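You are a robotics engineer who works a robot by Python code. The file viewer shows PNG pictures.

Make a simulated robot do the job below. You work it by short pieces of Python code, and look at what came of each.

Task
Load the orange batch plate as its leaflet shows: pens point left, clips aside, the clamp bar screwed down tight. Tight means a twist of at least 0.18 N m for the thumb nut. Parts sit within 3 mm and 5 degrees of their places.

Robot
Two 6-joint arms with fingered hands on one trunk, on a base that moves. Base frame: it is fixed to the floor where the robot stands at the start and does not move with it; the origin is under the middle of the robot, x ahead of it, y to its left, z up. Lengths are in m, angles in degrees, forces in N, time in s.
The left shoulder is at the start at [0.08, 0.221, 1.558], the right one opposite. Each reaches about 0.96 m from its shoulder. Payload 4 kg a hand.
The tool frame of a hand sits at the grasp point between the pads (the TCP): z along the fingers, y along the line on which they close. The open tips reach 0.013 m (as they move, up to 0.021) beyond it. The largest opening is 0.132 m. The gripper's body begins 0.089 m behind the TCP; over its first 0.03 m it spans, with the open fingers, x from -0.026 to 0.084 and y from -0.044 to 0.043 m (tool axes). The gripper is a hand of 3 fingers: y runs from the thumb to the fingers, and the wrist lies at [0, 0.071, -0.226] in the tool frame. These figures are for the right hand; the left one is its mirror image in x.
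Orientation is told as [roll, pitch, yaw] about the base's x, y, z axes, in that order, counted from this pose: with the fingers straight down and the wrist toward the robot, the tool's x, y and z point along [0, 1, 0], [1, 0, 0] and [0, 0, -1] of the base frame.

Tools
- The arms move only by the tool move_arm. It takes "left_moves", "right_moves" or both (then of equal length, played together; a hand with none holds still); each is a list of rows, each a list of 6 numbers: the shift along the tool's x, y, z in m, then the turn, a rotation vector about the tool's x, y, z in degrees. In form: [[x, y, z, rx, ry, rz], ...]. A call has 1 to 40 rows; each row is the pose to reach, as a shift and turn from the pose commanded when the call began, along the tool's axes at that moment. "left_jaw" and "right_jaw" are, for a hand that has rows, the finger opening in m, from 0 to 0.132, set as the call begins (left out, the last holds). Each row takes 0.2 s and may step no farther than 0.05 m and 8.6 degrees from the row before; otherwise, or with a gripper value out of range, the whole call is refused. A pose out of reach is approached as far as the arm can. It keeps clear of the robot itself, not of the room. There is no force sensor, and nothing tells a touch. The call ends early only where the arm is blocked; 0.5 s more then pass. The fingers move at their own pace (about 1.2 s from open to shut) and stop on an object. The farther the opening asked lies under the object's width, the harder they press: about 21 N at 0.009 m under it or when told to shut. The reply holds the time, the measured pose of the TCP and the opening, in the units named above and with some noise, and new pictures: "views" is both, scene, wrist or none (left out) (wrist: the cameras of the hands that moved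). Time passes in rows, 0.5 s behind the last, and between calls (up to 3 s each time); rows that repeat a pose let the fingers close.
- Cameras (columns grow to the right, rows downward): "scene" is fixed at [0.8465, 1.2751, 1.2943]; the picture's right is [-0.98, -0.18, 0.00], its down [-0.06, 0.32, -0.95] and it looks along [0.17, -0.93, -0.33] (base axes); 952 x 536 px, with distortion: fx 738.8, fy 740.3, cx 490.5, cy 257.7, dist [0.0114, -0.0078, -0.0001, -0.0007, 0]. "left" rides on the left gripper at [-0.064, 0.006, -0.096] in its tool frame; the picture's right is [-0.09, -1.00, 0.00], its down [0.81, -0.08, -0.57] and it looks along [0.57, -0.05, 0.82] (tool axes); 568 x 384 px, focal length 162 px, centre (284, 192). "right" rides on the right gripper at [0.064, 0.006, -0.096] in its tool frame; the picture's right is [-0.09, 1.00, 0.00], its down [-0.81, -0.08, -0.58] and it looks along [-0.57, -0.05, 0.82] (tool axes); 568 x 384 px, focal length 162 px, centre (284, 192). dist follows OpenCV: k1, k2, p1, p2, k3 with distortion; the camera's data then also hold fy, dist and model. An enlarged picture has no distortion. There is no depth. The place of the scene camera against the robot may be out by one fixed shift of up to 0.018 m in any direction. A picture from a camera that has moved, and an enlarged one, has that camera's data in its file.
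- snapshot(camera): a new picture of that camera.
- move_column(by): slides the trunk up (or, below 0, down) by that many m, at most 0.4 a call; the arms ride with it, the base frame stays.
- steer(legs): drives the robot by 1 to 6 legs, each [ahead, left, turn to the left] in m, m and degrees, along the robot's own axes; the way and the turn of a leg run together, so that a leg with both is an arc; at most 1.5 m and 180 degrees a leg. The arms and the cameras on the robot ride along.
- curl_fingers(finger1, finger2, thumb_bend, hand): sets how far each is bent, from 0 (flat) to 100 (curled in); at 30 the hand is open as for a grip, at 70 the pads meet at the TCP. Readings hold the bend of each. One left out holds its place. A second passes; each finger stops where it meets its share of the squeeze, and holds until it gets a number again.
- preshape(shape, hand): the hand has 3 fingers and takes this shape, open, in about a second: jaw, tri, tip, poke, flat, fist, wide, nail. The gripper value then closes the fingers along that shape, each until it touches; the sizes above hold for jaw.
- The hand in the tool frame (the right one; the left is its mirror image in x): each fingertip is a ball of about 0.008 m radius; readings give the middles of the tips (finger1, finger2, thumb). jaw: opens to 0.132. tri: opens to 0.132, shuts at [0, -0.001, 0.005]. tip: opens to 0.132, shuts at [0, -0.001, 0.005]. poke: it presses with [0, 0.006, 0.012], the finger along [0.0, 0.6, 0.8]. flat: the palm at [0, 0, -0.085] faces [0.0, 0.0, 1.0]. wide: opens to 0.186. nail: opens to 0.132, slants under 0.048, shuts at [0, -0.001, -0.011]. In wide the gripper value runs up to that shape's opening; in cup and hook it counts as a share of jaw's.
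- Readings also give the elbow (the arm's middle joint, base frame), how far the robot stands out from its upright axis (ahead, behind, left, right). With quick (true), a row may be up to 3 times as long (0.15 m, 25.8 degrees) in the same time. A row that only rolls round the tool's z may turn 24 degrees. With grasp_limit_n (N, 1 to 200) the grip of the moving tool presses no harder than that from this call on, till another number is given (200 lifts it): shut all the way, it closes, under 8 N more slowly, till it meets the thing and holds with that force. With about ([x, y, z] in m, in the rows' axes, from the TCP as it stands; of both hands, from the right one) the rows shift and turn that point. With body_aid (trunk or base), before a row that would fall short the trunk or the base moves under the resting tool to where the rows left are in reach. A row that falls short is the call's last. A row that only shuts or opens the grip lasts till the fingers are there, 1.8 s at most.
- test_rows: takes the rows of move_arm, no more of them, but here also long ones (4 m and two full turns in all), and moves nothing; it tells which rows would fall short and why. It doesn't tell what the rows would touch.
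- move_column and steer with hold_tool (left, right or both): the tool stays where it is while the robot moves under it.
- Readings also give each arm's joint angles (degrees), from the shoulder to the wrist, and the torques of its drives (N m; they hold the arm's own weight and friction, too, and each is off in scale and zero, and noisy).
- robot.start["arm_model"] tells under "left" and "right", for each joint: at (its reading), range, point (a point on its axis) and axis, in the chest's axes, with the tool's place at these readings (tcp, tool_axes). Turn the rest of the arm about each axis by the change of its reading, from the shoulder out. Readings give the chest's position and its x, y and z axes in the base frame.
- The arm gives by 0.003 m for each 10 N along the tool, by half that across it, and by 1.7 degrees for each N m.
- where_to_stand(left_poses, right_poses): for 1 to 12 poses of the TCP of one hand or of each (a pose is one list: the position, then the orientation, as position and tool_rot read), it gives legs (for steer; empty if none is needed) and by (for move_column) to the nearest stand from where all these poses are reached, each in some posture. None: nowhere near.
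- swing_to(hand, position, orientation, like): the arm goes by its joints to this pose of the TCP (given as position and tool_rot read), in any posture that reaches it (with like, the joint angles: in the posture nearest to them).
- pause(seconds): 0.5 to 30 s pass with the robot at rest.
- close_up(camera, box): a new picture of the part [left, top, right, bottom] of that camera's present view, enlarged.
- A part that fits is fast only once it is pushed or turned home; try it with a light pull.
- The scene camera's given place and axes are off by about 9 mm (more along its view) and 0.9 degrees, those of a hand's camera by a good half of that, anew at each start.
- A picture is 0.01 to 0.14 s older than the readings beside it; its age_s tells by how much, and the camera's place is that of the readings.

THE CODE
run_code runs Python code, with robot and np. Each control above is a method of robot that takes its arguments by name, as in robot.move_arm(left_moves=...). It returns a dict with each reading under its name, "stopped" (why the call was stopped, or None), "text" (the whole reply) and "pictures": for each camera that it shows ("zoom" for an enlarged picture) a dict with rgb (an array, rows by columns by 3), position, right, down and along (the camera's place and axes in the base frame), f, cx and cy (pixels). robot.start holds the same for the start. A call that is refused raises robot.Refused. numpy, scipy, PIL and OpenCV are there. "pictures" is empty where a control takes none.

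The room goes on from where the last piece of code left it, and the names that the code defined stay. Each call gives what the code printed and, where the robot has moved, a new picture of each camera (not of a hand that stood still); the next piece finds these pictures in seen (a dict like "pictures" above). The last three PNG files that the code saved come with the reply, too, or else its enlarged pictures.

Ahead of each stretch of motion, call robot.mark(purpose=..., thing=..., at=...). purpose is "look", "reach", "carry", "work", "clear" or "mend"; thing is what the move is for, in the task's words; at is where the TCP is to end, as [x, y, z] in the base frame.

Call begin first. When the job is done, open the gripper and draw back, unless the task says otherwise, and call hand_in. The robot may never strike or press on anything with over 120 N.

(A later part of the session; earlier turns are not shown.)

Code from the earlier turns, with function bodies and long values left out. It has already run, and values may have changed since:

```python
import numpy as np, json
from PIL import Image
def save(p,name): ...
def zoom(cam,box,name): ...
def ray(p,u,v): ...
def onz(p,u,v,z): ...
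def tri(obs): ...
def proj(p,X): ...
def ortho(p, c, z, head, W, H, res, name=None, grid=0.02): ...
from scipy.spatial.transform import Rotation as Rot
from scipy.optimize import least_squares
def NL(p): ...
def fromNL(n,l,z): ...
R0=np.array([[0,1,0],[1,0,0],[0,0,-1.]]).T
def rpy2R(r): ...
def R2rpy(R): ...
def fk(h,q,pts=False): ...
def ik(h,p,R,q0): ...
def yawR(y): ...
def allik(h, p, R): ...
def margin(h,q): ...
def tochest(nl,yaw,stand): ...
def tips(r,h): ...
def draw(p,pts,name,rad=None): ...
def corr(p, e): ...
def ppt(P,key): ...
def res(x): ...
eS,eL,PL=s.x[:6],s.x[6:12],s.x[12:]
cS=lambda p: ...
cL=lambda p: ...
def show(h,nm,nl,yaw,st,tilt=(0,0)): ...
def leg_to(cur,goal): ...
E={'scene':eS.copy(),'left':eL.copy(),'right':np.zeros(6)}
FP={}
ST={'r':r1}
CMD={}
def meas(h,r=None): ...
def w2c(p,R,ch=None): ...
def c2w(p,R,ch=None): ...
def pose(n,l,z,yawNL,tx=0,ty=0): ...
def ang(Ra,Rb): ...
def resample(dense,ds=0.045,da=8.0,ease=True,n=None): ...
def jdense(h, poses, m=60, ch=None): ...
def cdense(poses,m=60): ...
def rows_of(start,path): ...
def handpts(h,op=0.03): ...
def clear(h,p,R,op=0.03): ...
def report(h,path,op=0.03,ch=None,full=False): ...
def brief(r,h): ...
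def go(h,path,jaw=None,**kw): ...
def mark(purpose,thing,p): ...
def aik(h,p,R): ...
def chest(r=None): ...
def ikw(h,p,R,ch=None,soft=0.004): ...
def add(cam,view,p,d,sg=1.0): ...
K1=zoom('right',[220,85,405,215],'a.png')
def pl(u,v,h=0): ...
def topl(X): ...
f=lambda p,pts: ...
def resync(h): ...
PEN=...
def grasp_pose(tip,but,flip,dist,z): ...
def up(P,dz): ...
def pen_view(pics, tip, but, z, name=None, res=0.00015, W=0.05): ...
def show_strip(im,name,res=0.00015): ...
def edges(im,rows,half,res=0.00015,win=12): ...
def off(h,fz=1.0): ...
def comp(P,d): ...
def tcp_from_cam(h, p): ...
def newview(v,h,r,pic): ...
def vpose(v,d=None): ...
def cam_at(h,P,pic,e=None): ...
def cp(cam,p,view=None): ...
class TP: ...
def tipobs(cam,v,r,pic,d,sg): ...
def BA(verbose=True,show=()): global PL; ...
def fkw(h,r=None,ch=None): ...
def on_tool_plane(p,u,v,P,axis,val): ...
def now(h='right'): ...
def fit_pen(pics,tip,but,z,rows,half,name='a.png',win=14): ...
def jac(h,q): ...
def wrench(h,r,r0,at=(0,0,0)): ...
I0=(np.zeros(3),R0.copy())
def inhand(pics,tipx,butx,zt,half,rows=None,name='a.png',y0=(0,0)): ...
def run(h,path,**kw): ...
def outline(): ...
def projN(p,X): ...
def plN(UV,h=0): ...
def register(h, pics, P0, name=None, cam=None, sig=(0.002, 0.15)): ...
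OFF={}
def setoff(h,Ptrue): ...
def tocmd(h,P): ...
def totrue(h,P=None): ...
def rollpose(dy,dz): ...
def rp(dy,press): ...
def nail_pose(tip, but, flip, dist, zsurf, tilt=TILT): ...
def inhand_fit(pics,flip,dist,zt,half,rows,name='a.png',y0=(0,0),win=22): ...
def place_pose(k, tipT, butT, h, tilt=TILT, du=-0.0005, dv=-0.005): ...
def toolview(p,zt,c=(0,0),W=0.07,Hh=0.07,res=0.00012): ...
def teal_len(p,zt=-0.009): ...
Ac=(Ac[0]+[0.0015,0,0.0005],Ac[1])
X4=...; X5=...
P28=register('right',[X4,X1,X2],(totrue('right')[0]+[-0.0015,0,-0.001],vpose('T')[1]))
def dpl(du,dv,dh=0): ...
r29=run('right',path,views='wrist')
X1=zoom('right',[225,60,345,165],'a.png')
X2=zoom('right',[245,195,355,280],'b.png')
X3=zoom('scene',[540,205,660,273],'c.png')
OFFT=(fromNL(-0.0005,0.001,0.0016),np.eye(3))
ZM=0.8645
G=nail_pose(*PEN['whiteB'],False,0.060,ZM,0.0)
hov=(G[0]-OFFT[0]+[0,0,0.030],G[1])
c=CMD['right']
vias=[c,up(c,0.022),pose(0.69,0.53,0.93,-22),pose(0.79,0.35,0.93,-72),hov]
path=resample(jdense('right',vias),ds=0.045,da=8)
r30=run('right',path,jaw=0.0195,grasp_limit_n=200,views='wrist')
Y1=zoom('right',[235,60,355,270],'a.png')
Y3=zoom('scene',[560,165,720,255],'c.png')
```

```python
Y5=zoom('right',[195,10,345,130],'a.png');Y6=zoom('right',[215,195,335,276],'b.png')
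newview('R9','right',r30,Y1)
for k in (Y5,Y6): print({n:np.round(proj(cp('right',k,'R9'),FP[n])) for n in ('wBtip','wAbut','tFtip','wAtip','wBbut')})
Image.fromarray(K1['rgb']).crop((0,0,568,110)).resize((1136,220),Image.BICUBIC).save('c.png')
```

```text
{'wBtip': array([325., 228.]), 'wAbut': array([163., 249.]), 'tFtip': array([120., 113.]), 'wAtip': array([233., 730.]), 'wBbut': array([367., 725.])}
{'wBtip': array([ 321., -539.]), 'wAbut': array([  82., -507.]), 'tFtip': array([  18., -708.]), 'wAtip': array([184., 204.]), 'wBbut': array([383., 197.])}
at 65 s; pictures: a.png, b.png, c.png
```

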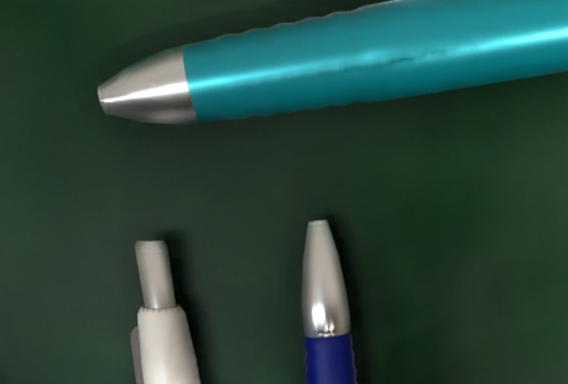

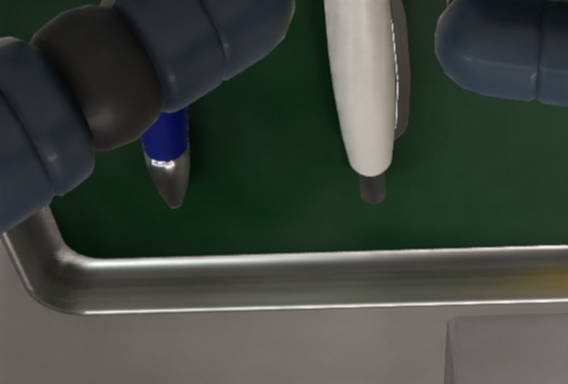

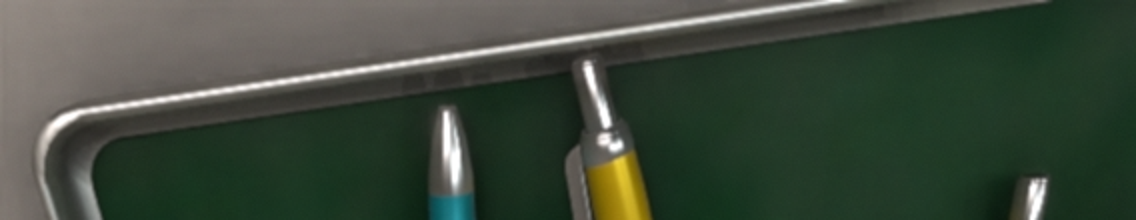

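```python
add('right','R9',Y5,{'wBtip':(318,221),'wAbut':(150,242),'tFtip':(100,101)},1.5);add('right','R9',Y6,{'wAtip':(175,205),'wBbut':(373,195)},1.5)
PLold=PL.copy();Eold={k:v.copy() for k,v in E.items()}
BA(show=('wBtip','wBbut','wAtip','wAbut','tFtip','tFbut'))
y6=cp('right',Y6,'R9');k1=cp('right',K1,'R2');y3=cp('scene',Y3)
for z in (0.872,0.874,0.876,0.878): print(z,'rim Y6',[NL(onz(y6,*q,z))[:2] for q in [(100,313),(560,300)]],'K1',[NL(onz(k1,*q,z))[:2] for q in [(50,54),(420,1)]],'scene',[NL(onz(y3,*q,z))[:2] for q in [(500,328),(700,258)]])
for z in (0.862,0.863,0.864,0.865): print(z,'mat Y6',[NL(onz(y6,*q,z))[:2] for q in [(100,257),(560,245)]],'K1',[NL(onz(k1,*q,z))[:2] for q in [(70,67),(520,1)]])
P30=vpose('R9');setoff('right',P30);print(NL(OFF['right'][0]))
```

```text
scene [-0.0069 -0.0064 -0.0182 -1.0518 -0.1214  0.2609] +- [0.0021 0.0021 0.0027 0.0743 0.079  0.0737]
left [ 0.0022  0.0022  0.0068 -0.319   0.1295 -0.0978] +- [0.0005 0.0007 0.0006 0.2001 0.1249 0.1302]
right [-0.0051  0.0031 -0.0013 -0.219  -0.3408  0.0604] +- [0.0004 0.0004 0.0006 0.1251 0.1389 0.1192]
PL [  0.8342   0.1484   0.8828 -32.0338   0.034    0.013    0.0069   0.0108   0.1108   0.122    0.0349   0.0261]
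L1 [-0.48  0.32 -0.28 -0.01 -0.01  0.01] [0.3827 0.5635 0.9849]
L2 [ 0.31  0.33 -0.09  0.02 -0.02 -0.02] [0.6435 0.663  0.9851]
R0 [ 0.26 -0.04 -0.15 -0.   -0.    0.  ] [ 0.7273 -0.2659  0.9417]
R1 [ 0.54  0.02  0.48  0.02 -0.02 -0.08] [0.4606 0.1822 0.9871]
R2 [-0.61  0.51  0.4   0.    0.05  0.03] [0.7723 0.1811 0.9867]
R3 [ 0.4  -0.02  0.26 -0.02  0.    0.01] [0.7931 0.1871 0.915 ]
R4 [ 0.42 -0.82 -0.21  0.   -0.04 -0.02] [0.7936 0.1844 0.8801]
R9 [-1.07 -0.4  -0.41 -0.01  0.02  0.02] [0.8451 0.3066 0.8891]
tFbut [0.9315 0.203  0.8703] [0.0009 0.0008 0.0008]
tFtip [0.9261 0.3448 0.8702] [0.0007 0.0006 0.0007]
wAbut [0.906  0.3416 0.871 ] [0.0006 0.0006 0.0007]
wAtip [0.7647 0.3538 0.8703] [0.0005 0.0006 0.0006]
wBbut [0.7659 0.3072 0.8713] [0.0005 0.0005 0.0005]
wBtip [0.9069 0.3099 0.8705] [0.0006 0.0006 0.0008]
rms 0.6589362912345605
0.872 rim Y6 [array([0.7245, 0.3812]), array([0.7224, 0.2606])] K1 [array([0.7259, 0.1221]), array([0.7289, 0.2639])] scene [array([0.7352, 0.3654]), array([0.7363, 0.2466])]
0.874 rim Y6 [array([0.7277, 0.3799]), array([0.7256, 0.2614])] K1 [array([0.7257, 0.1227]), array([0.7287, 0.2632])] scene [array([0.7314, 0.3708]), array([0.7325, 0.2526])]
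0.876 rim Y6 [array([0.7308, 0.3786]), array([0.7288, 0.2622])] K1 [array([0.7256, 0.1232]), array([0.7285, 0.2625])] scene [array([0.7276, 0.3762]), array([0.7287, 0.2585])]
0.878 rim Y6 [array([0.734 , 0.3774]), array([0.732, 0.263])] K1 [array([0.7254, 0.1238]), array([0.7283, 0.2617])] scene [array([0.7238, 0.3817]), array([0.7249, 0.2645])]
0.862 mat Y6 [array([0.7346, 0.3812]), array([0.7316, 0.2591])] K1 [array([0.7324, 0.1258]), array([0.7353, 0.306 ])]
0.863 mat Y6 [array([0.736 , 0.3806]), array([0.733 , 0.2595])] K1 [array([0.7323, 0.1261]), array([0.7352, 0.3055])]
0.864 mat Y6 [array([0.7373, 0.38  ]), array([0.7344, 0.2599])] K1 [array([0.7322, 0.1264]), array([0.7351, 0.3049])]
0.865 mat Y6 [array([0.7387, 0.3794]), array([0.7358, 0.2603])] K1 [array([0.7321, 0.1266]), array([0.735 , 0.3044])]
[-0.0022 -0.0003 -0.0003]
at 65 s; pictures: none, as the robot has not moved
```

```python
ZM=0.8643
cs=[cp('right',x,'R9') for x in (Y5,Y6,Y1)]
pt,pb,bk=fit_pen(cs,FP['wBtip'],FP['wBbut'],0.8707,[230,270,310,350,390,470,510,550,590],0.0054,'a.png');print(NL(pt),NL(pb))
im,_=pen_view(cs,pt,pb,0.8707);print(edges(im,range(110,960,50),0.005,win=16)[:,[0,2]].round(1).tolist())
```

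```text
[[230.0, 0.1, 10.2], [270.0, 0.1, 11.1], [310.0, 0.0, 12.4], [350.0, -0.4, 11.7], [390.0, 0.1, 12.3], [470.0, -0.0, 10.6], [510.0, 0.1, 10.8], [550.0, 0.0, 11.3], [590.0, 0.0, 12.1]]
[0.9074 0.31   0.8707] [0.7655 0.3075 0.8707]
[[110.0, 6.1], [160.0, 8.8], [210.0, 9.7], [260.0, 11.1], [310.0, 12.4], [360.0, 12.5], [410.0, 12.0], [460.0, 11.0], [510.0, 10.8], [560.0, 11.4], [610.0, 12.0], [660.0, 12.4], [710.0, 13.2], [760.0, 13.4], [810.0, 13.3], [860.0, 12.5], [910.0, 10.6]]
at 65 s; pictures: a.png
```

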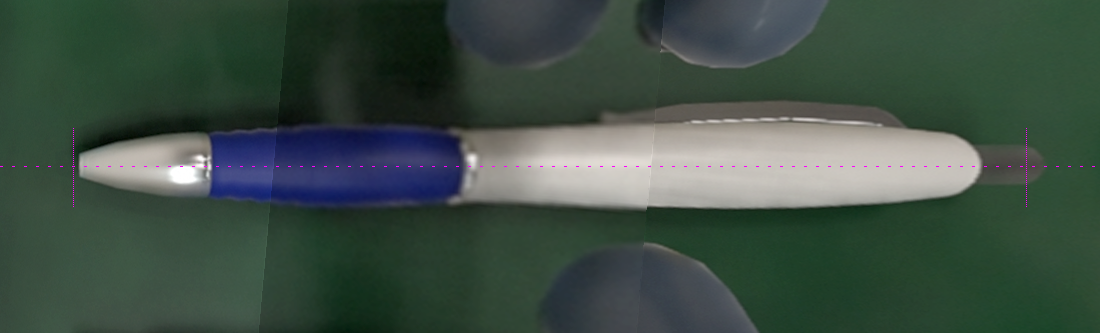

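```python
pt=pt+(pb-pt)/0.142*0.0005;PEN['whiteB']=(pt,pb)
def pick(name,pt,pb,zs,thing,dist=0.058,press=0.0018,hov=(0.020,0.010,0.003),r0=None,jaw=None):
    G=nail_pose(pt,pb,False,dist,zs,0.0);G=(G[0]+G[1][:,1]*0.0008,G[1]);mark('reach',thing,G[0]);r0=ST['r']
    r=run('right',[tocmd('right',up(G,z)) for z in tuple(hov)+(-press,)],**({} if jaw is None else dict(jaw=jaw)));print(r['right_fingertips'],'F',wrench('right',r,r0)[0])
    return r,r0
r31,r0_=pick('whiteB',pt,pb,ZM,'white pen')
Z1=zoom('right',[235,60,355,270],'a.png');Z2=zoom('scene',[565,170,685,238],'b.png')
```

```text
t 66.8 stopped None right [0.8492 0.31   0.8626] rot [0.3, 0.1, -125.6] w 0.0198 q [-2.1, 15.6, 0.0, 60.3, 41.2, -78.3, 81.4] trunk 0.029
   err tool [-1.9 -2.1 -3.2] [0.11 0.38 0.11]
[[0.0126, 0.0177, -0.0109], [-0.0109, 0.0181, -0.011], [-0.0004, -0.0181, -0.0137]] F [-0.1 -0.8 -3.7]
at 67 s; pictures: scene, right, a.png, b.png
```

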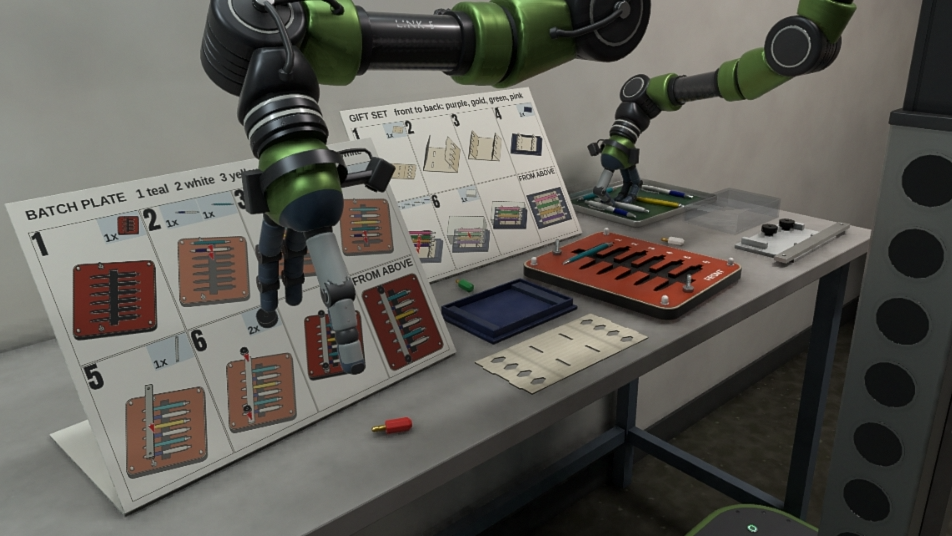

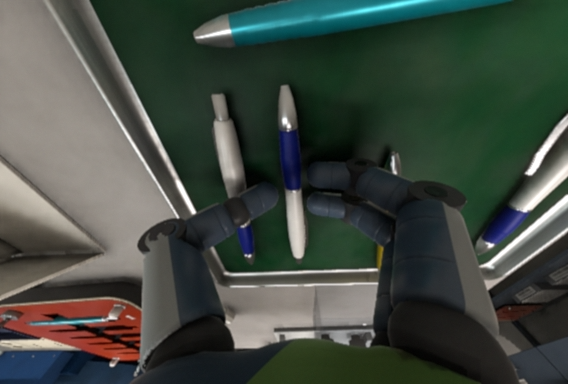

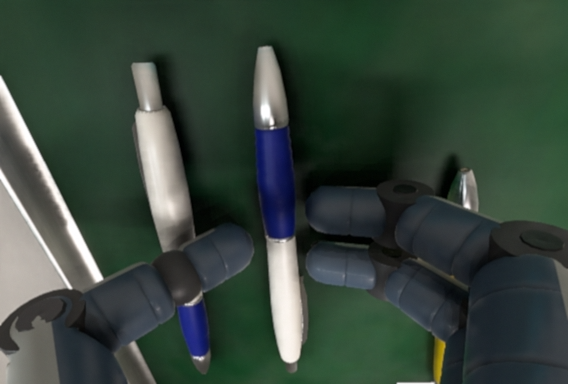

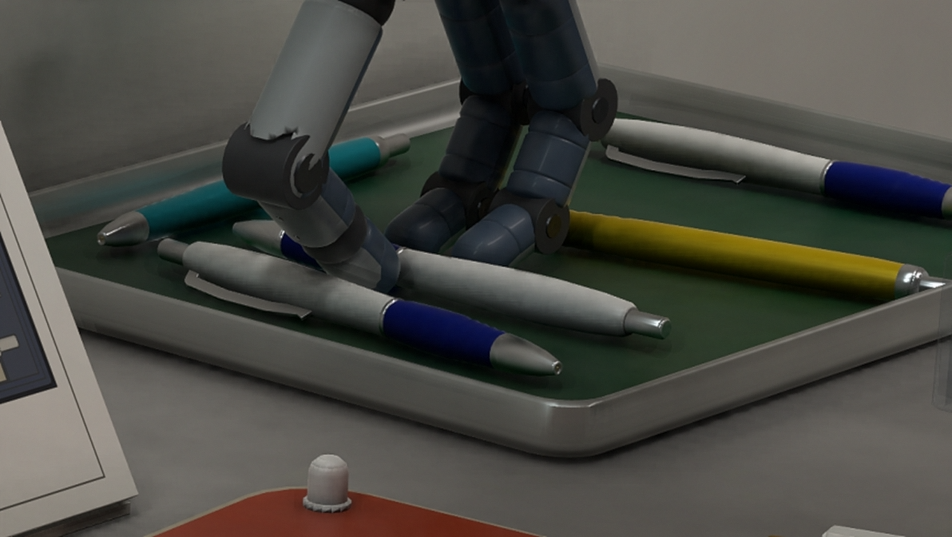

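```python
r32=go('right',[CMD['right']],jaw=0.0,grasp_limit_n=5,views='wrist');print(r32['right_fingertips'],'F',wrench('right',r32,r0_)[0])
Z1=zoom('right',[235,60,355,270],'a.png');Z3=zoom('right',[240,65,340,165],'b.png');Z4=zoom('right',[250,200,350,275],'c.png')
def resect(pic_obs,P0,h='right'):
    def f(x):
        P=(P0[0]+x[:3],Rot.from_rotvec(np.radians(x[3:])).as_matrix()@P0[1])
        return np.r_[np.concatenate([(proj(cam_at(h,P,p),X)-q)/1.5 for p,X,q in pic_obs]),x[:3]/0.003,x[3:]/0.15]
    s=least_squares(f,np.zeros(6),x_scale=[.001]*3+[.1]*3);x=s.x;print('resect',(x[:3]*1e3).round(2),x[3:].round(2),np.abs(s.fun[:-6]).max().round(1))
    return P0[0]+x[:3],Rot.from_rotvec(np.radians(x[3:])).as_matrix()@P0[1]
tipT,butT,bkh=inhand_fit([Z3,Z4,Z1],False,0.058,-0.0098,0.0058,[200,230,260,290,720,760,800,840,880],'a.png',y0=(-0.001,-0.001));print(tipT,butT)
```

```text
t 67.9 stopped None right [0.8494 0.3097 0.8621] rot [0.2, 0.0, -125.7] w 0.0091 q [-2.1, 15.6, 0.0, 60.2, 41.2, -78.3, 81.4] trunk 0.029
   err tool [-1.7 -1.7 -2.7] [0.01 0.28 0.21]
[[0.0123, 0.0109, -0.0118], [-0.012, 0.0121, -0.0109], [0.0, -0.0131, -0.0129]] F [ 0.2 -1.3 -3.7]
[[200.0, 0.0, 10.0], [230.0, 0.0, 10.7], [260.0, 0.0, 11.0], [290.0, 0.0, 11.9], [720.0, 0.1, 13.4], [760.0, -0.1, 12.9], [800.0, -0.1, 12.6], [840.0, -0.1, 12.0], [880.0, 0.3, 12.2]]
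[ 0.0579 -0.0033 -0.0098] [-0.0839  0.0003 -0.0098]
at 68 s; pictures: scene, right, b.png, c.png, a.png
```

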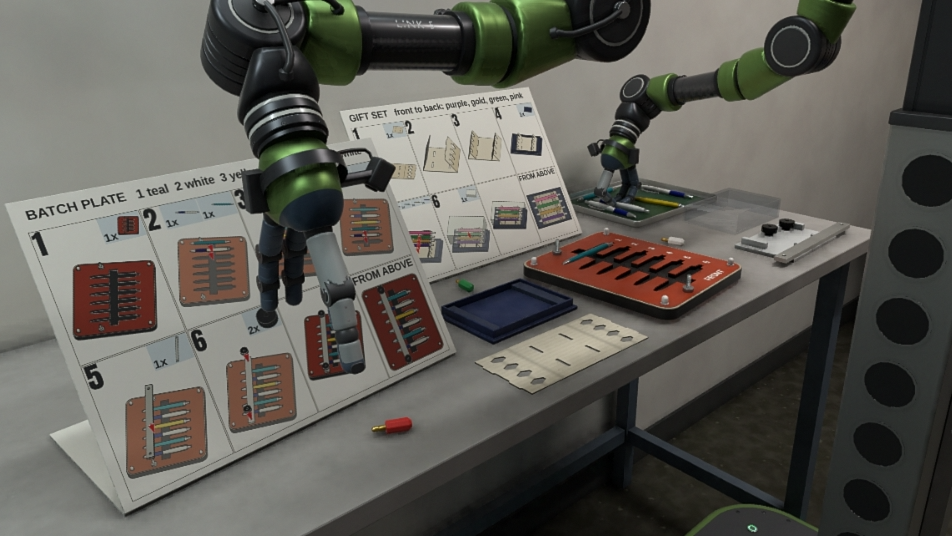

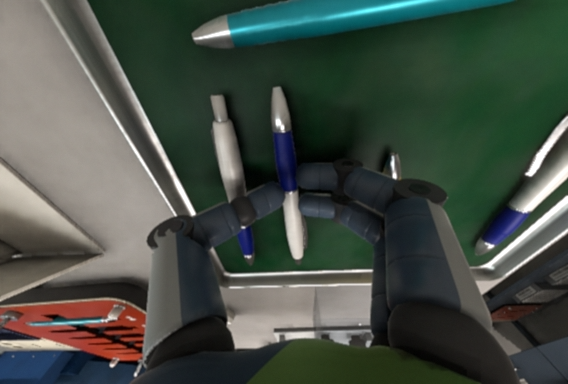

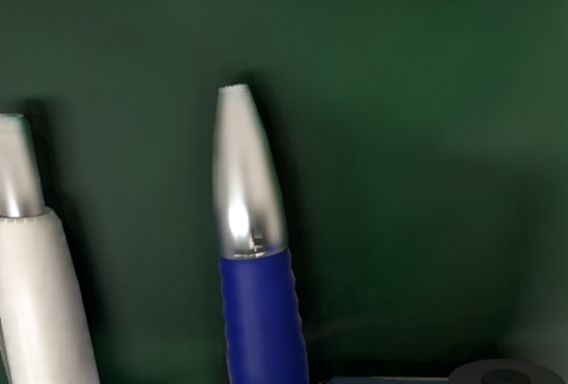

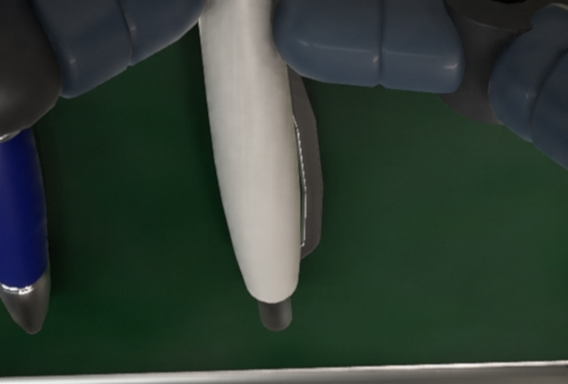

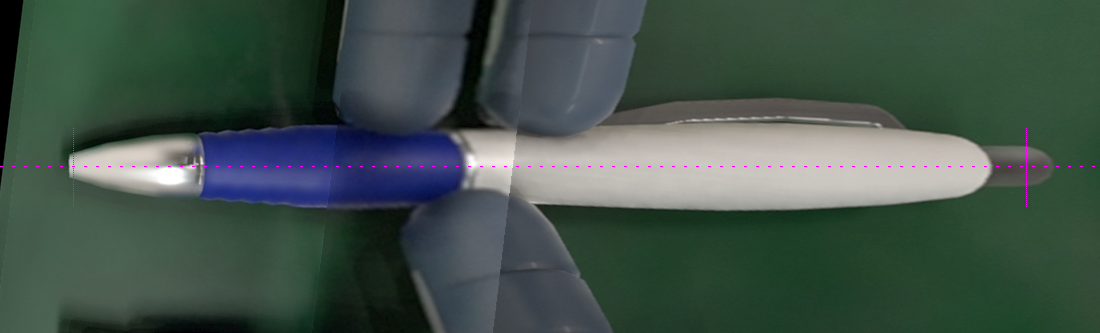

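```python
def hand_for(tipW,hd,th,tipT,butT,roll=0.0):
    # pen with its tip at tipW, pointing along heading hd (NL degrees), rear end raised by th degrees
    a=np.radians(hd-36.5);t=np.radians(th);dW=np.array([np.cos(a)*np.cos(t),np.sin(a)*np.cos(t),-np.sin(t)])
    yW=np.array([np.sin(a),-np.cos(a),0]);BW=np.c_[dW,yW,np.cross(dW,yW)]
    d=(tipT-butT)/np.linalg.norm(tipT-butT);y=np.array([0,1.,0]);y-=d*(y@d);y/=np.linalg.norm(y);BT=np.c_[d,y,np.cross(d,y)]
    R=BW@Rot.from_rotvec([roll,0,0],degrees=True).as_matrix()@BT.T
    return tipW-R@tipT,R
tipT,butT=np.array([0.059,-0.0033,-0.0100]),np.array([-0.0825,0.0003,-0.0108])
n0,l0=0.9069,0.3118;hd=2.0
steps=[(0.000,2.0,0.0068),(0.008,5.0,0.0055),(0.025,8.0,0.0046),(0.045,9.0,0.0044),(0.061,8.8,0.0040),(0.0665,7.8,0.0028)]
path=[tocmd('right',hand_for(fromNL(n0-d,l0-d*0.03,ZM+z),hd,th,tipT,butT)) for d,th,z in steps]
print(NL(CMD['right'][0]));report('right',path,0.01,full=True)
mark('carry','white pen',path[-1][0])
r33=run('right',path,views='wrist');print(r33['right_fingertips'],'F',wrench('right',r33,r0_)[0])
Z1=zoom('right',[235,60,355,270],'a.png');Z2=zoom('scene',[590,170,710,238],'b.png')
```

```text
[0.8511 0.308  0.8593]
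[0.85  0.308 0.863] [ -2.  -0. -89.] [ -2.  17.   0.  58.  41. -79.  82.]
[0.842 0.308 0.865] [ -5.  -0. -89.] [ -2.  18.   0.  57.  41. -82.  84.]
[0.824 0.307 0.867] [ -8.  -0. -89.] [ -2.  17.   0.  59.  40. -84.  87.]
[0.804 0.307 0.868] [ -9.  -0. -89.] [ -2.  14.   0.  64.  40. -86.  88.]
[0.788 0.306 0.867] [ -9.  -0. -89.] [ -2.  11.   0.  67.  40. -87.  89.]
[0.783 0.306 0.865] [ -8.  -0. -89.] [ -2.   9.   0.  69.  40. -86.  88.]
right 6 rows, joint margin 28.2 {'wall': 0.038, 'leaf2': 0.134, 'leaf1': 0.649, 'box': 0.061, 'nuts': 0.206, 'studs': 0.31}
t 69.6 stopped None right [0.7808 0.3064 0.8672] rot [-7.7, -0.1, -125.9] w 0.0075 q [-2.2, 8.5, 0.0, 70.6, 40.1, -86.5, 88.9] trunk 0.029
   err tool [-2.3 -0.2 -1.7] [ 0.1  -0.15 -0.06]
[[0.0123, 0.0109, -0.0118], [-0.0119, 0.0112, -0.0103], [0.0, -0.0131, -0.0129]] F [ 0.5  0.6 -0.5]
at 70 s; pictures: scene, right, a.png, b.png
```

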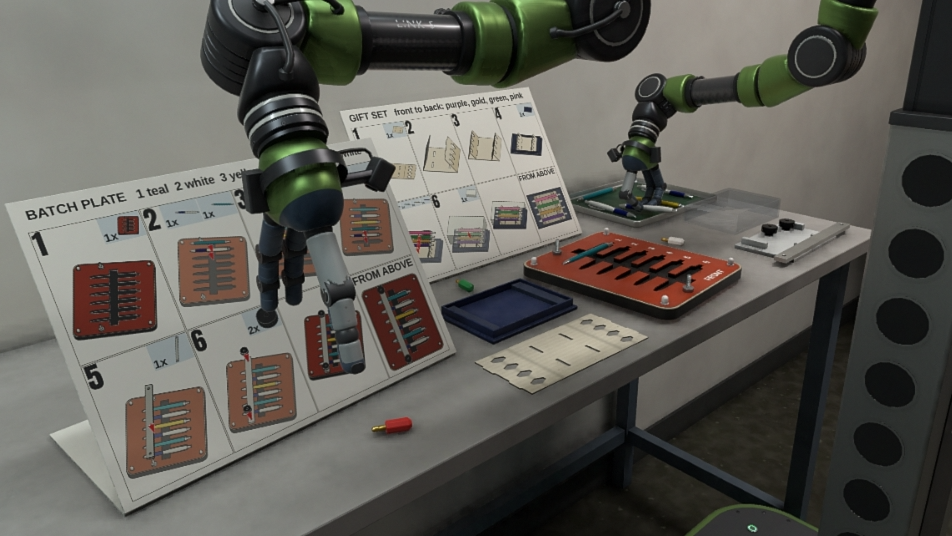

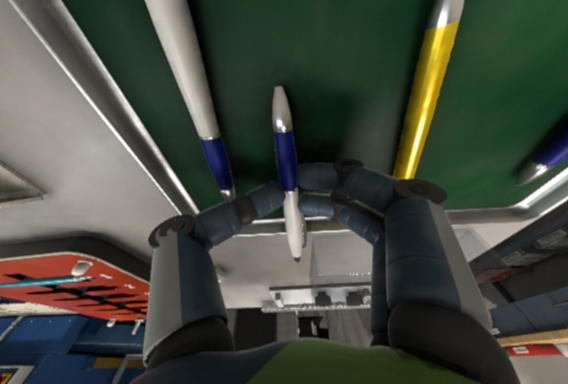

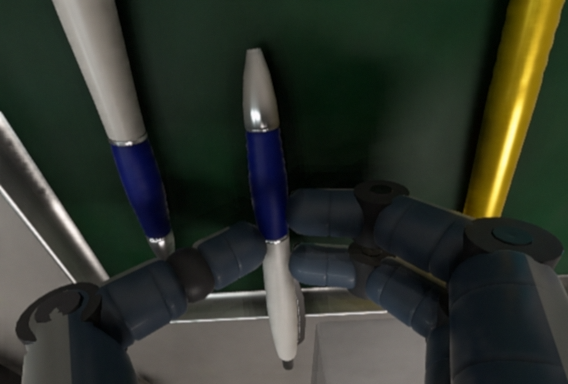

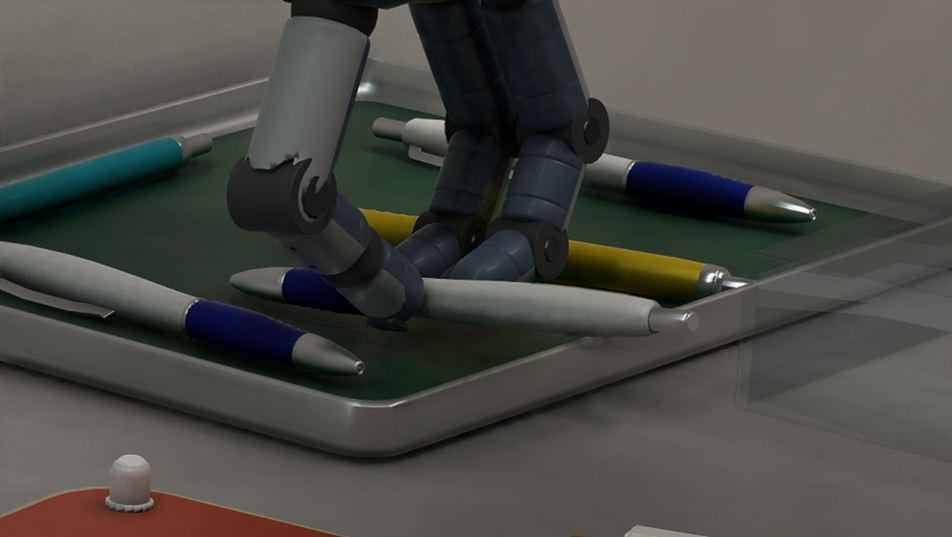

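```python
def fused(h,r,pic,w=1.0):
    a=meas(h,r);b=tcp_from_cam(h,pic);t=totrue(h)
    return (a[0]+b[0]+w*t[0])/(2+w),Rot.from_matrix([a[1],b[1],t[1]]).mean().as_matrix()
P33=fused('right',r33,Z1);print(NL(P33[0]),NL(totrue('right')[0]))
def ends(P,hp,hq,sp,sq):
    out=[]
    for a,b in zip(hq,sq):
        X,e=tri([(cam_at('right',P,hp),*a),(cp('scene',sp),*b)]);out.append(X);print('world',NL(X),'above mat %.1f'%((X[2]-ZM)*1e3),'tool',(P[1].T@(X-P[0])*1e3).round(1),'miss %.1f'%(e[0]*2e3))
    print('len',np.linalg.norm(out[0]-out[1]));return out
e33=ends(P33,Z1,[(253,49),(288,364)],Z2,[(231,282),(692,321)])
print([((P33[0]+P33[1]@np.array(t))[2]-ZM)*1e3 for t in r33['right_fingertips']])
```

```text
[0.7804 0.3069 0.8664] [0.7806 0.3059 0.8649]
world [0.8402 0.3099 0.8686] above mat 4.3 tool [ 59.   -2.4 -10.1] miss 0.7
world [0.6996 0.3063 0.8858] above mat 21.5 tool [-82.6  -0.1  -8.6] miss 2.3
len 0.14166963242897596
[np.float64(12.235851984017998), np.float64(13.938098559175494), np.float64(14.86415741137792)]
at 70 s; pictures: none, as the robot has not moved
```

```python
OFF['right']=(0.5*(P33[0]-CMD['right'][0])+0.5*OFF['right'][0],OFF['right'][1])
def deepen(tipW,butW,th,ztip,thing,dist=0.058,zt=-0.0122):
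    d=NL(tipW-butW);hd=np.degrees(np.arctan2(d[1],d[0]));t=np.r_[tipW[:2],ZM+ztip]
    D=tocmd('right',hand_for(t,hd,th,np.array([dist,-0.0008,zt]),np.array([dist-0.142,-0.0008,zt]),roll=-3.0))
    c=CMD['right'];print('shift',(c[1].T@(D[0]-c[0])*1e3).round(1));r0=ST['r'];mark('reach',thing,D[0])
    r=run('right',[c,D],jaw=0.0175,grasp_limit_n=200);print('F',wrench('right',r,r0)[0])
    r=go('right',[D],jaw=0.0,grasp_limit_n=4.5,views='wrist');print(r['right_fingertips'],'F',wrench('right',r,r0)[0]);return r
r34=deepen(*e33,7.6,0.0029,'white pen')
Z1=zoom('right',[235,60,355,280],'a.png');Z2=zoom('scene',[590,170,710,238],'b.png')
```

```text
shift [ 1.  -0.6  2.7]
t 71.2 stopped None right [0.7815 0.308  0.8646] rot [-7.5, -2.9, -124.5] w 0.0166 q [-3.8, 8.9, 0.0, 70.2, 37.5, -86.1, 89.5] trunk 0.029
   err tool [-2.2 -1.2 -2. ] [ 0.07  0.19 -0.11]
F [ 0.6 -0.8 -0. ]
t 72.2 stopped None right [0.7812 0.3079 0.8644] rot [-7.6, -2.9, -124.4] w 0.0071 q [-3.8, 8.9, 0.0, 70.1, 37.5, -86.1, 89.4] trunk 0.029
   err tool [-2.5 -1.1 -1.7] [ 0.05  0.1  -0.21]
[[0.0122, 0.0128, -0.0115], [-0.0123, 0.0114, -0.0097], [0.0002, -0.0122, -0.0116]] F [ 0.2 -0.5  0.2]
at 72 s; pictures: scene, right, a.png, b.png
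```

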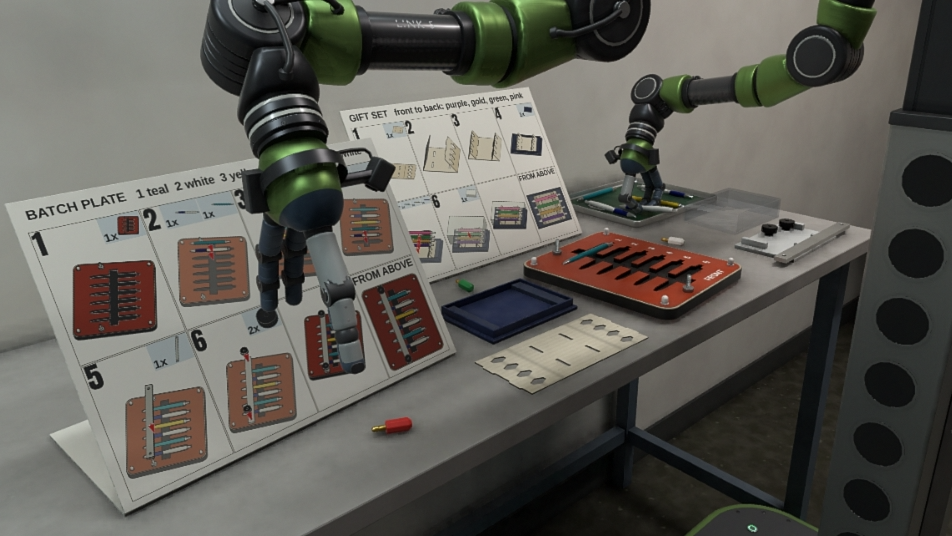

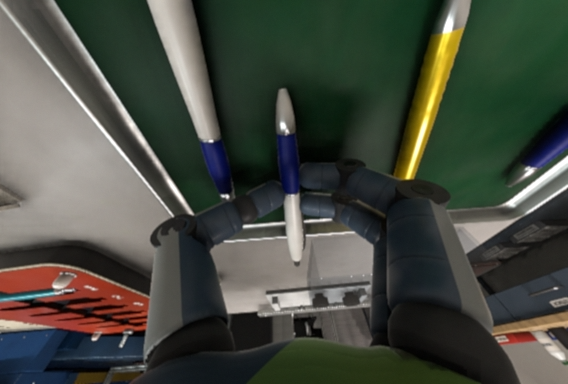

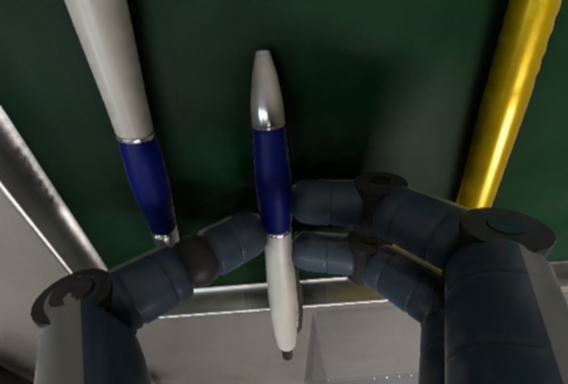

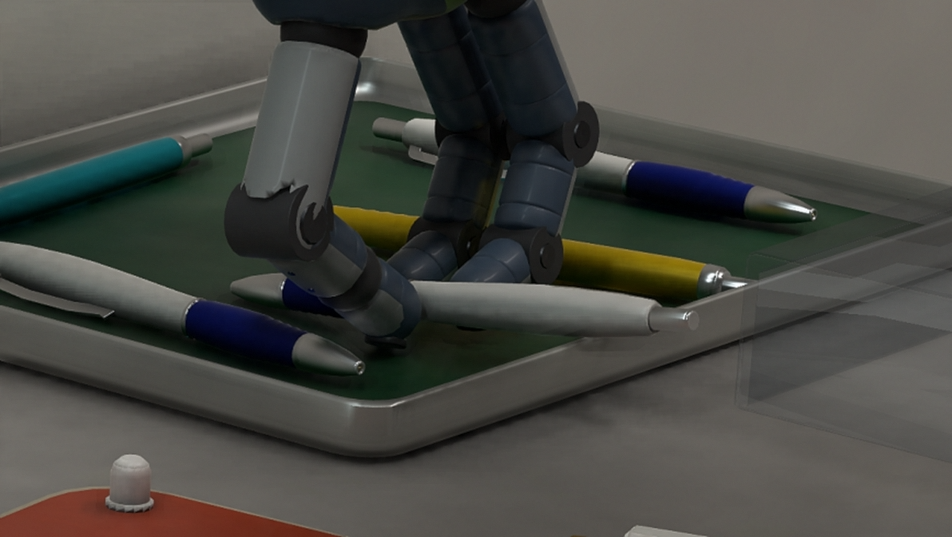

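```python
P34=fused('right',r34,Z1,0.5)
e34=ends(P34,Z1,[(262,51),(287,355)],Z2,[(231,288),(692,321)])
def by_len(hp,tq,bq,L=0.1417,pitch=0.0):
    # depth of the pen in the tool frame from its apparent length
    c=cam_at('right',I0,hp);best=None
    for z in np.arange(-0.02,0.0,0.0001):
        a=R0.T@onz(c,*tq,-z);b=R0.T@onz(c,*bq,-(z+pitch));e=abs(np.linalg.norm(a-b)-L)
        if best is None or e<best[0]: best=(e,a,b)
    return best[1],best[2]
Z3=zoom('right',[240,65,340,165],'a.png');Z4=zoom('right',[250,200,350,275],'b.png')
Image.fromarray(toolview(zoom('right',[245,150,345,230],'c.png'),-0.012,(-0.005,0))).save('c.png')
print(by_len(Z1,(262,51),(287,355)))
```

```text
world [0.8398 0.3105 0.8671] above mat 2.8 tool [ 57.8  -0.4 -11.1] miss 1.0
world [0.6989 0.3071 0.8864] above mat 22.1 tool [-84.6  -1.  -11.6] miss 1.7
len 0.14234291943355376
(array([ 0.0582, -0.0007, -0.0114]), array([-0.0835, -0.0014, -0.0114]))
at 72 s; pictures: a.png, b.png, c.png
```

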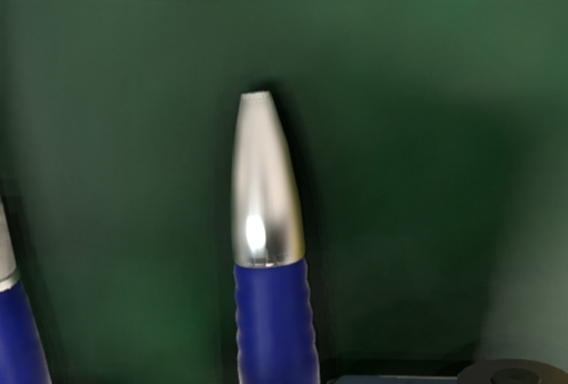

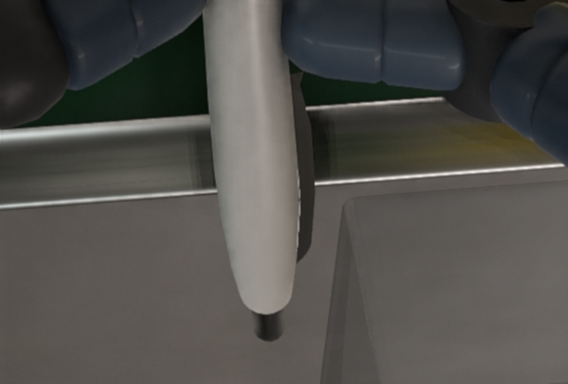

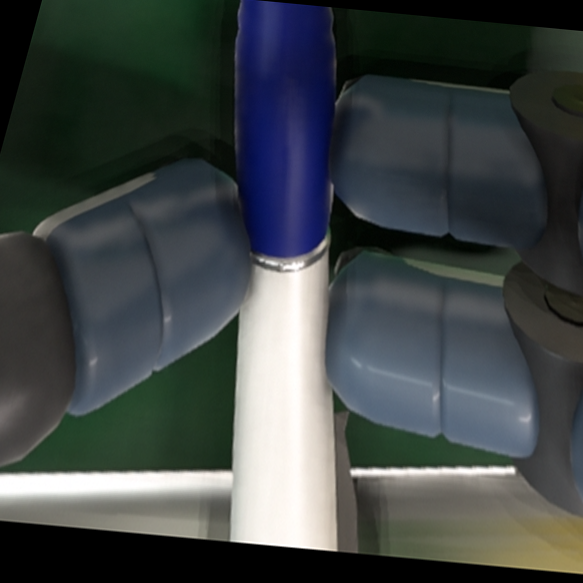

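```python
OFFP=(P28[0]-Ac[0],P28[1]@Ac[1].T);print(NL(OFFP[0]),Rot.from_matrix(OFFP[1]).as_rotvec(degrees=True))
OFFP=(fromNL(-0.0018,-0.0005,0.0003),OFFP[1])
def slot_pose(k,tipT,butT,h,roll=-6.0,du=-0.0003,dv=-0.0052):
    L=np.linalg.norm(tipT-butT)
    return hand_for(pl((3.5-k)*PL[4]+du,dv+L/2,h),PL[3]+90+36.5,0.0,tipT,butT,roll)
tipT,butT=np.array([0.0581,-0.0006,-0.0113]),np.array([-0.0838,-0.0012,-0.0115])
OFFTRAY=OFF['right'];OFF['right']=OFFP
H=tocmd('right',slot_pose(2,tipT,butT,0.018));c=CMD['right']
vias=[c,up(c,0.018),pose(0.745,0.39,0.925,-55,-3,-3),pose(0.655,0.575,0.92,-8,-6),H]
path=resample(jdense('right',vias),ds=0.04,da=8);report('right',path,0.01,full=True)
mark('carry','white pen',H[0]-[0,0,0.009])
r35=run('right',path,views='wrist')
def plate_pics():
    global X1,X2,X3,X4,X5
    X4=robot.close_up(camera='right',box=[20,30,400,285])['pictures']['zoom'];X5=robot.close_up(camera='right',box=[235,60,355,280])['pictures']['zoom']
    X1=zoom('right',[225,60,345,165],'a.png');X2=zoom('right',[245,195,355,280],'b.png');X3=zoom('scene',[545,205,695,290],'c.png')
if r35: print(r35['right_fingertips']);plate_pics()
```

```text
[-0.0027 -0.0001 -0.0017] [-0.0999  0.3047 -0.2006]
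[0.783 0.307 0.881] [ -8.  -3. -88.] [ -3.   9.   0.  73.  37. -89.  91.]
[0.775 0.319 0.903] [ -7.  -3. -81.] [ -6.   7.   0.  79.  37. -94.  89.]
[0.767 0.336 0.914] [ -6.  -3. -73.] [ -9.   7.   0.  81.  37. -98.  86.]
[0.759 0.357 0.921] [ -5.  -3. -66.] [ -12.    6.    0.   83.   36. -100.   82.]
[0.75  0.379 0.925] [ -3.  -3. -58.] [ -16.    6.    0.   84.   36. -102.   79.]
[0.739 0.404 0.925] [ -3.  -3. -51.] [ -20.    6.    0.   84.   35. -104.   76.]
[0.727 0.433 0.924] [ -2.  -4. -43.] [ -25.    6.    0.   84.   34. -104.   73.]
[0.713 0.463 0.924] [ -1.  -4. -36.] [ -30.    7.    0.   83.   33. -105.   71.]
[0.698 0.494 0.924] [ -1.  -5. -28.] [ -35.    9.    0.   81.   32. -106.   68.]
[0.682 0.524 0.923] [ -1.  -5. -21.] [ -40.   10.    0.   79.   31. -106.   65.]
[0.666 0.554 0.921] [ -0.  -6. -13.] [ -45.   12.    0.   76.   30. -106.   62.]
[0.652 0.583 0.918] [ 0. -6. -6.] [ -49.   14.    0.   73.   29. -106.   58.]
[0.641 0.613 0.9  ] [ 0. -6.  1.] [ -53.   19.    0.   63.   27. -103.   52.]
[0.636 0.628 0.889] [ 0. -6.  5.] [ -54.   21.    0.   57.   26. -101.   49.]
right 14 rows, joint margin 8.8 {'wall': 0.094, 'leaf2': 0.067, 'leaf1': 0.276, 'box': 0.063, 'nuts': 0.152, 'studs': 0.028}
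t 75.7 stopped None right [0.6356 0.6303 0.8887] rot [0.2, -6.1, -31.4] w 0.0062 q [-54.7, 21.6, 0.0, 57.6, 25.7, -101.3, 49.4] trunk 0.029
   err tool [ 2.6 -0.2  0.5] [ 0.11 -0.08 -0.21]
[[0.0122, 0.0128, -0.0115], [-0.0123, 0.0114, -0.0097], [0.0002, -0.0122, -0.0116]]
at 76 s; pictures: scene, right, a.png, b.png, c.png
```

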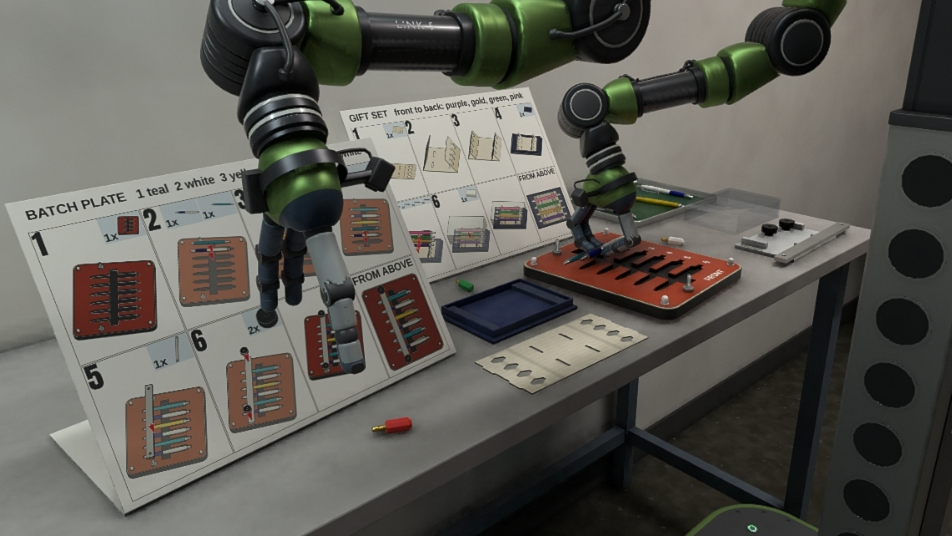

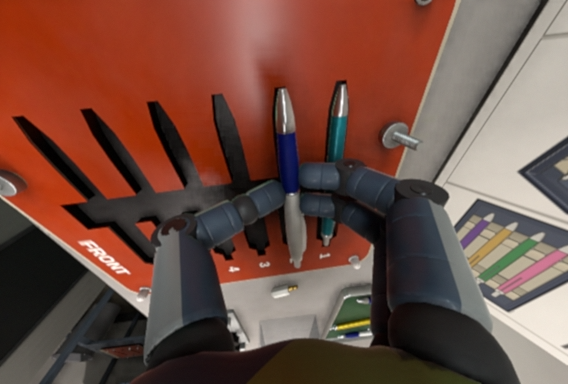

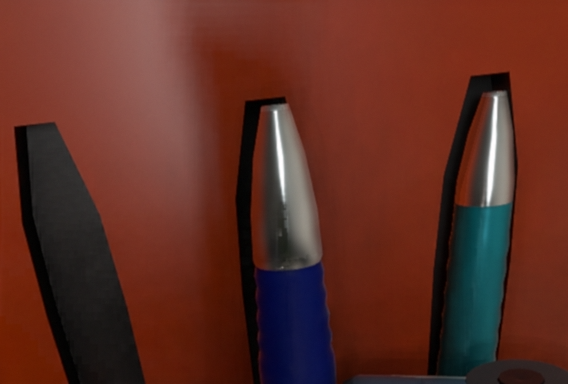

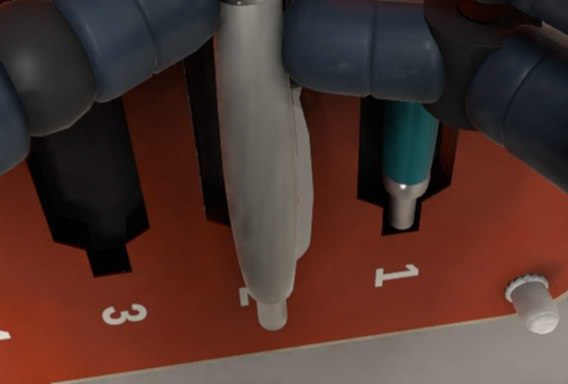

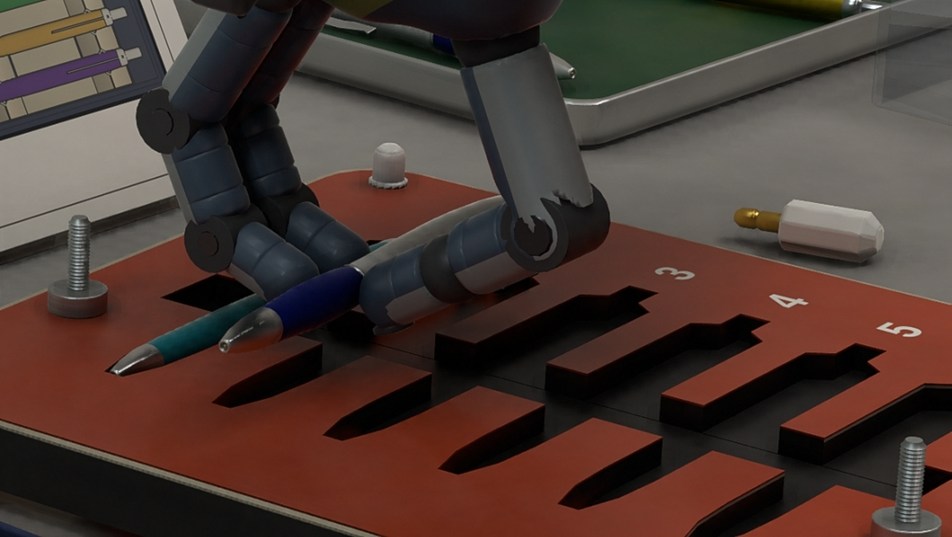

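```python
def at_slot(r,k,tq,bq,sq):
    P=register('right',[X4,X1,X2],fused('right',r,X4));setoff('right',P);print('off',NL(OFF['right'][0]))
    x1=cam_at('right',P,X1);X,e=tri([(x1,*tq),(cp('scene',X3),*sq)]);tT=P[1].T@(X-P[0]);print('tip tool',(tT*1e3).round(1),'miss',round(e[0]*2e3,1))
    o,d=ray(cam_at('right',P,X2),*bq);s=np.arange(0.1,0.25,0.00005);s=s[np.argmin(np.abs(np.linalg.norm(o+np.outer(s,d)-X,axis=1)-0.142)+(s<0.13))];B=o+d*s;bT=P[1].T@(B-P[0]);print('but tool',(bT*1e3).round(1))
    u0=(3.5-k)*PL[4];print('tip',((topl(X)-[u0,0,0])*1e3).round(1),'but',((topl(B)-[u0,0,0])*1e3).round(1),'balls',[round(topl(P[0]+P[1]@np.array(t))[2]*1e3,1) for t in r['right_fingertips']])
    return tT,bT
tipT,butT=at_slot(r35,2,(274,104),(272,320),(224,347))
Pn=totrue('right');print('pen1',topl(onz(cam_at('right',Pn,X1),494,92,PL[2]-0.0015))*1e3,topl(onz(cam_at('right',Pn,X2),402,221,PL[2]-0.0015))*1e3)
```

```text
register: n 322 inl 301 med 0.114 d mm [ 0.19  0.78 -0.24] deg [-0.18  0.03 -0.08]
off [-0.0016  0.0019 -0.0006]
tip tool [ 58.3  -1.  -10.2] miss 0.6
but tool [-83.7  -1.  -13.8]
tip [-0.4 68.3 15.9] but [  0.3 -73.7  19.5] balls [np.float64(18.7), np.float64(16.8), np.float64(16.1)]
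pen1 [86.5168 65.9927 -1.5   ] [ 85.9259 -76.2585  -1.5   ]
at 76 s; pictures: none, as the robot has not moved
```

```python
def put(k,tipT,butT,thing,ball=0.0094,jaw=0.018):
    tf=np.array([[0.012,0.012,-0.011],[-0.012,0.012,-0.011]])
    S=slot_pose(k,tipT,butT,0.0);h=ball-min(topl(S[0]+S[1]@t)[2] for t in tf);print('pen axis at release %.1f mm'%(h*1e3))
    S=slot_pose(k,tipT,butT,h);Sc=tocmd('right',S);r0=ST['r'];mark('carry',thing,S[0])
    r=run('right',[up(Sc,0.003),Sc]);print('F',wrench('right',r,r0)[0])
    mark('clear',thing,S[0]+[0,0,0.02])
    return go('right',[Sc],jaw=jaw,views='wrist')
r36=put(2,tipT,butT,'white pen');plate_pics()
```

```text
pen axis at release 9.0 mm
t 76.5 stopped None right [0.6368 0.6246 0.8832] rot [1.7, -6.1, -32.1] w 0.0069 q [-54.0, 20.9, 0.0, 57.2, 26.4, -99.6, 48.1] trunk 0.029
   err tool [-0.9  1.  -2.3] [-0.04 -0.08  0.04]
F [-0.7 -0.3 -3. ]
t 77.8 stopped None right [0.6368 0.6277 0.8816] rot [1.7, -6.1, -32.1] w 0.0182 q [-54.0, 21.0, 0.0, 57.1, 26.4, -99.5, 48.1] trunk 0.029
   err tool [ 2.2  1.1 -0.6] [-0.04 -0.08  0.04]
at 79 s; pictures: scene, right, a.png, b.png, c.png
```

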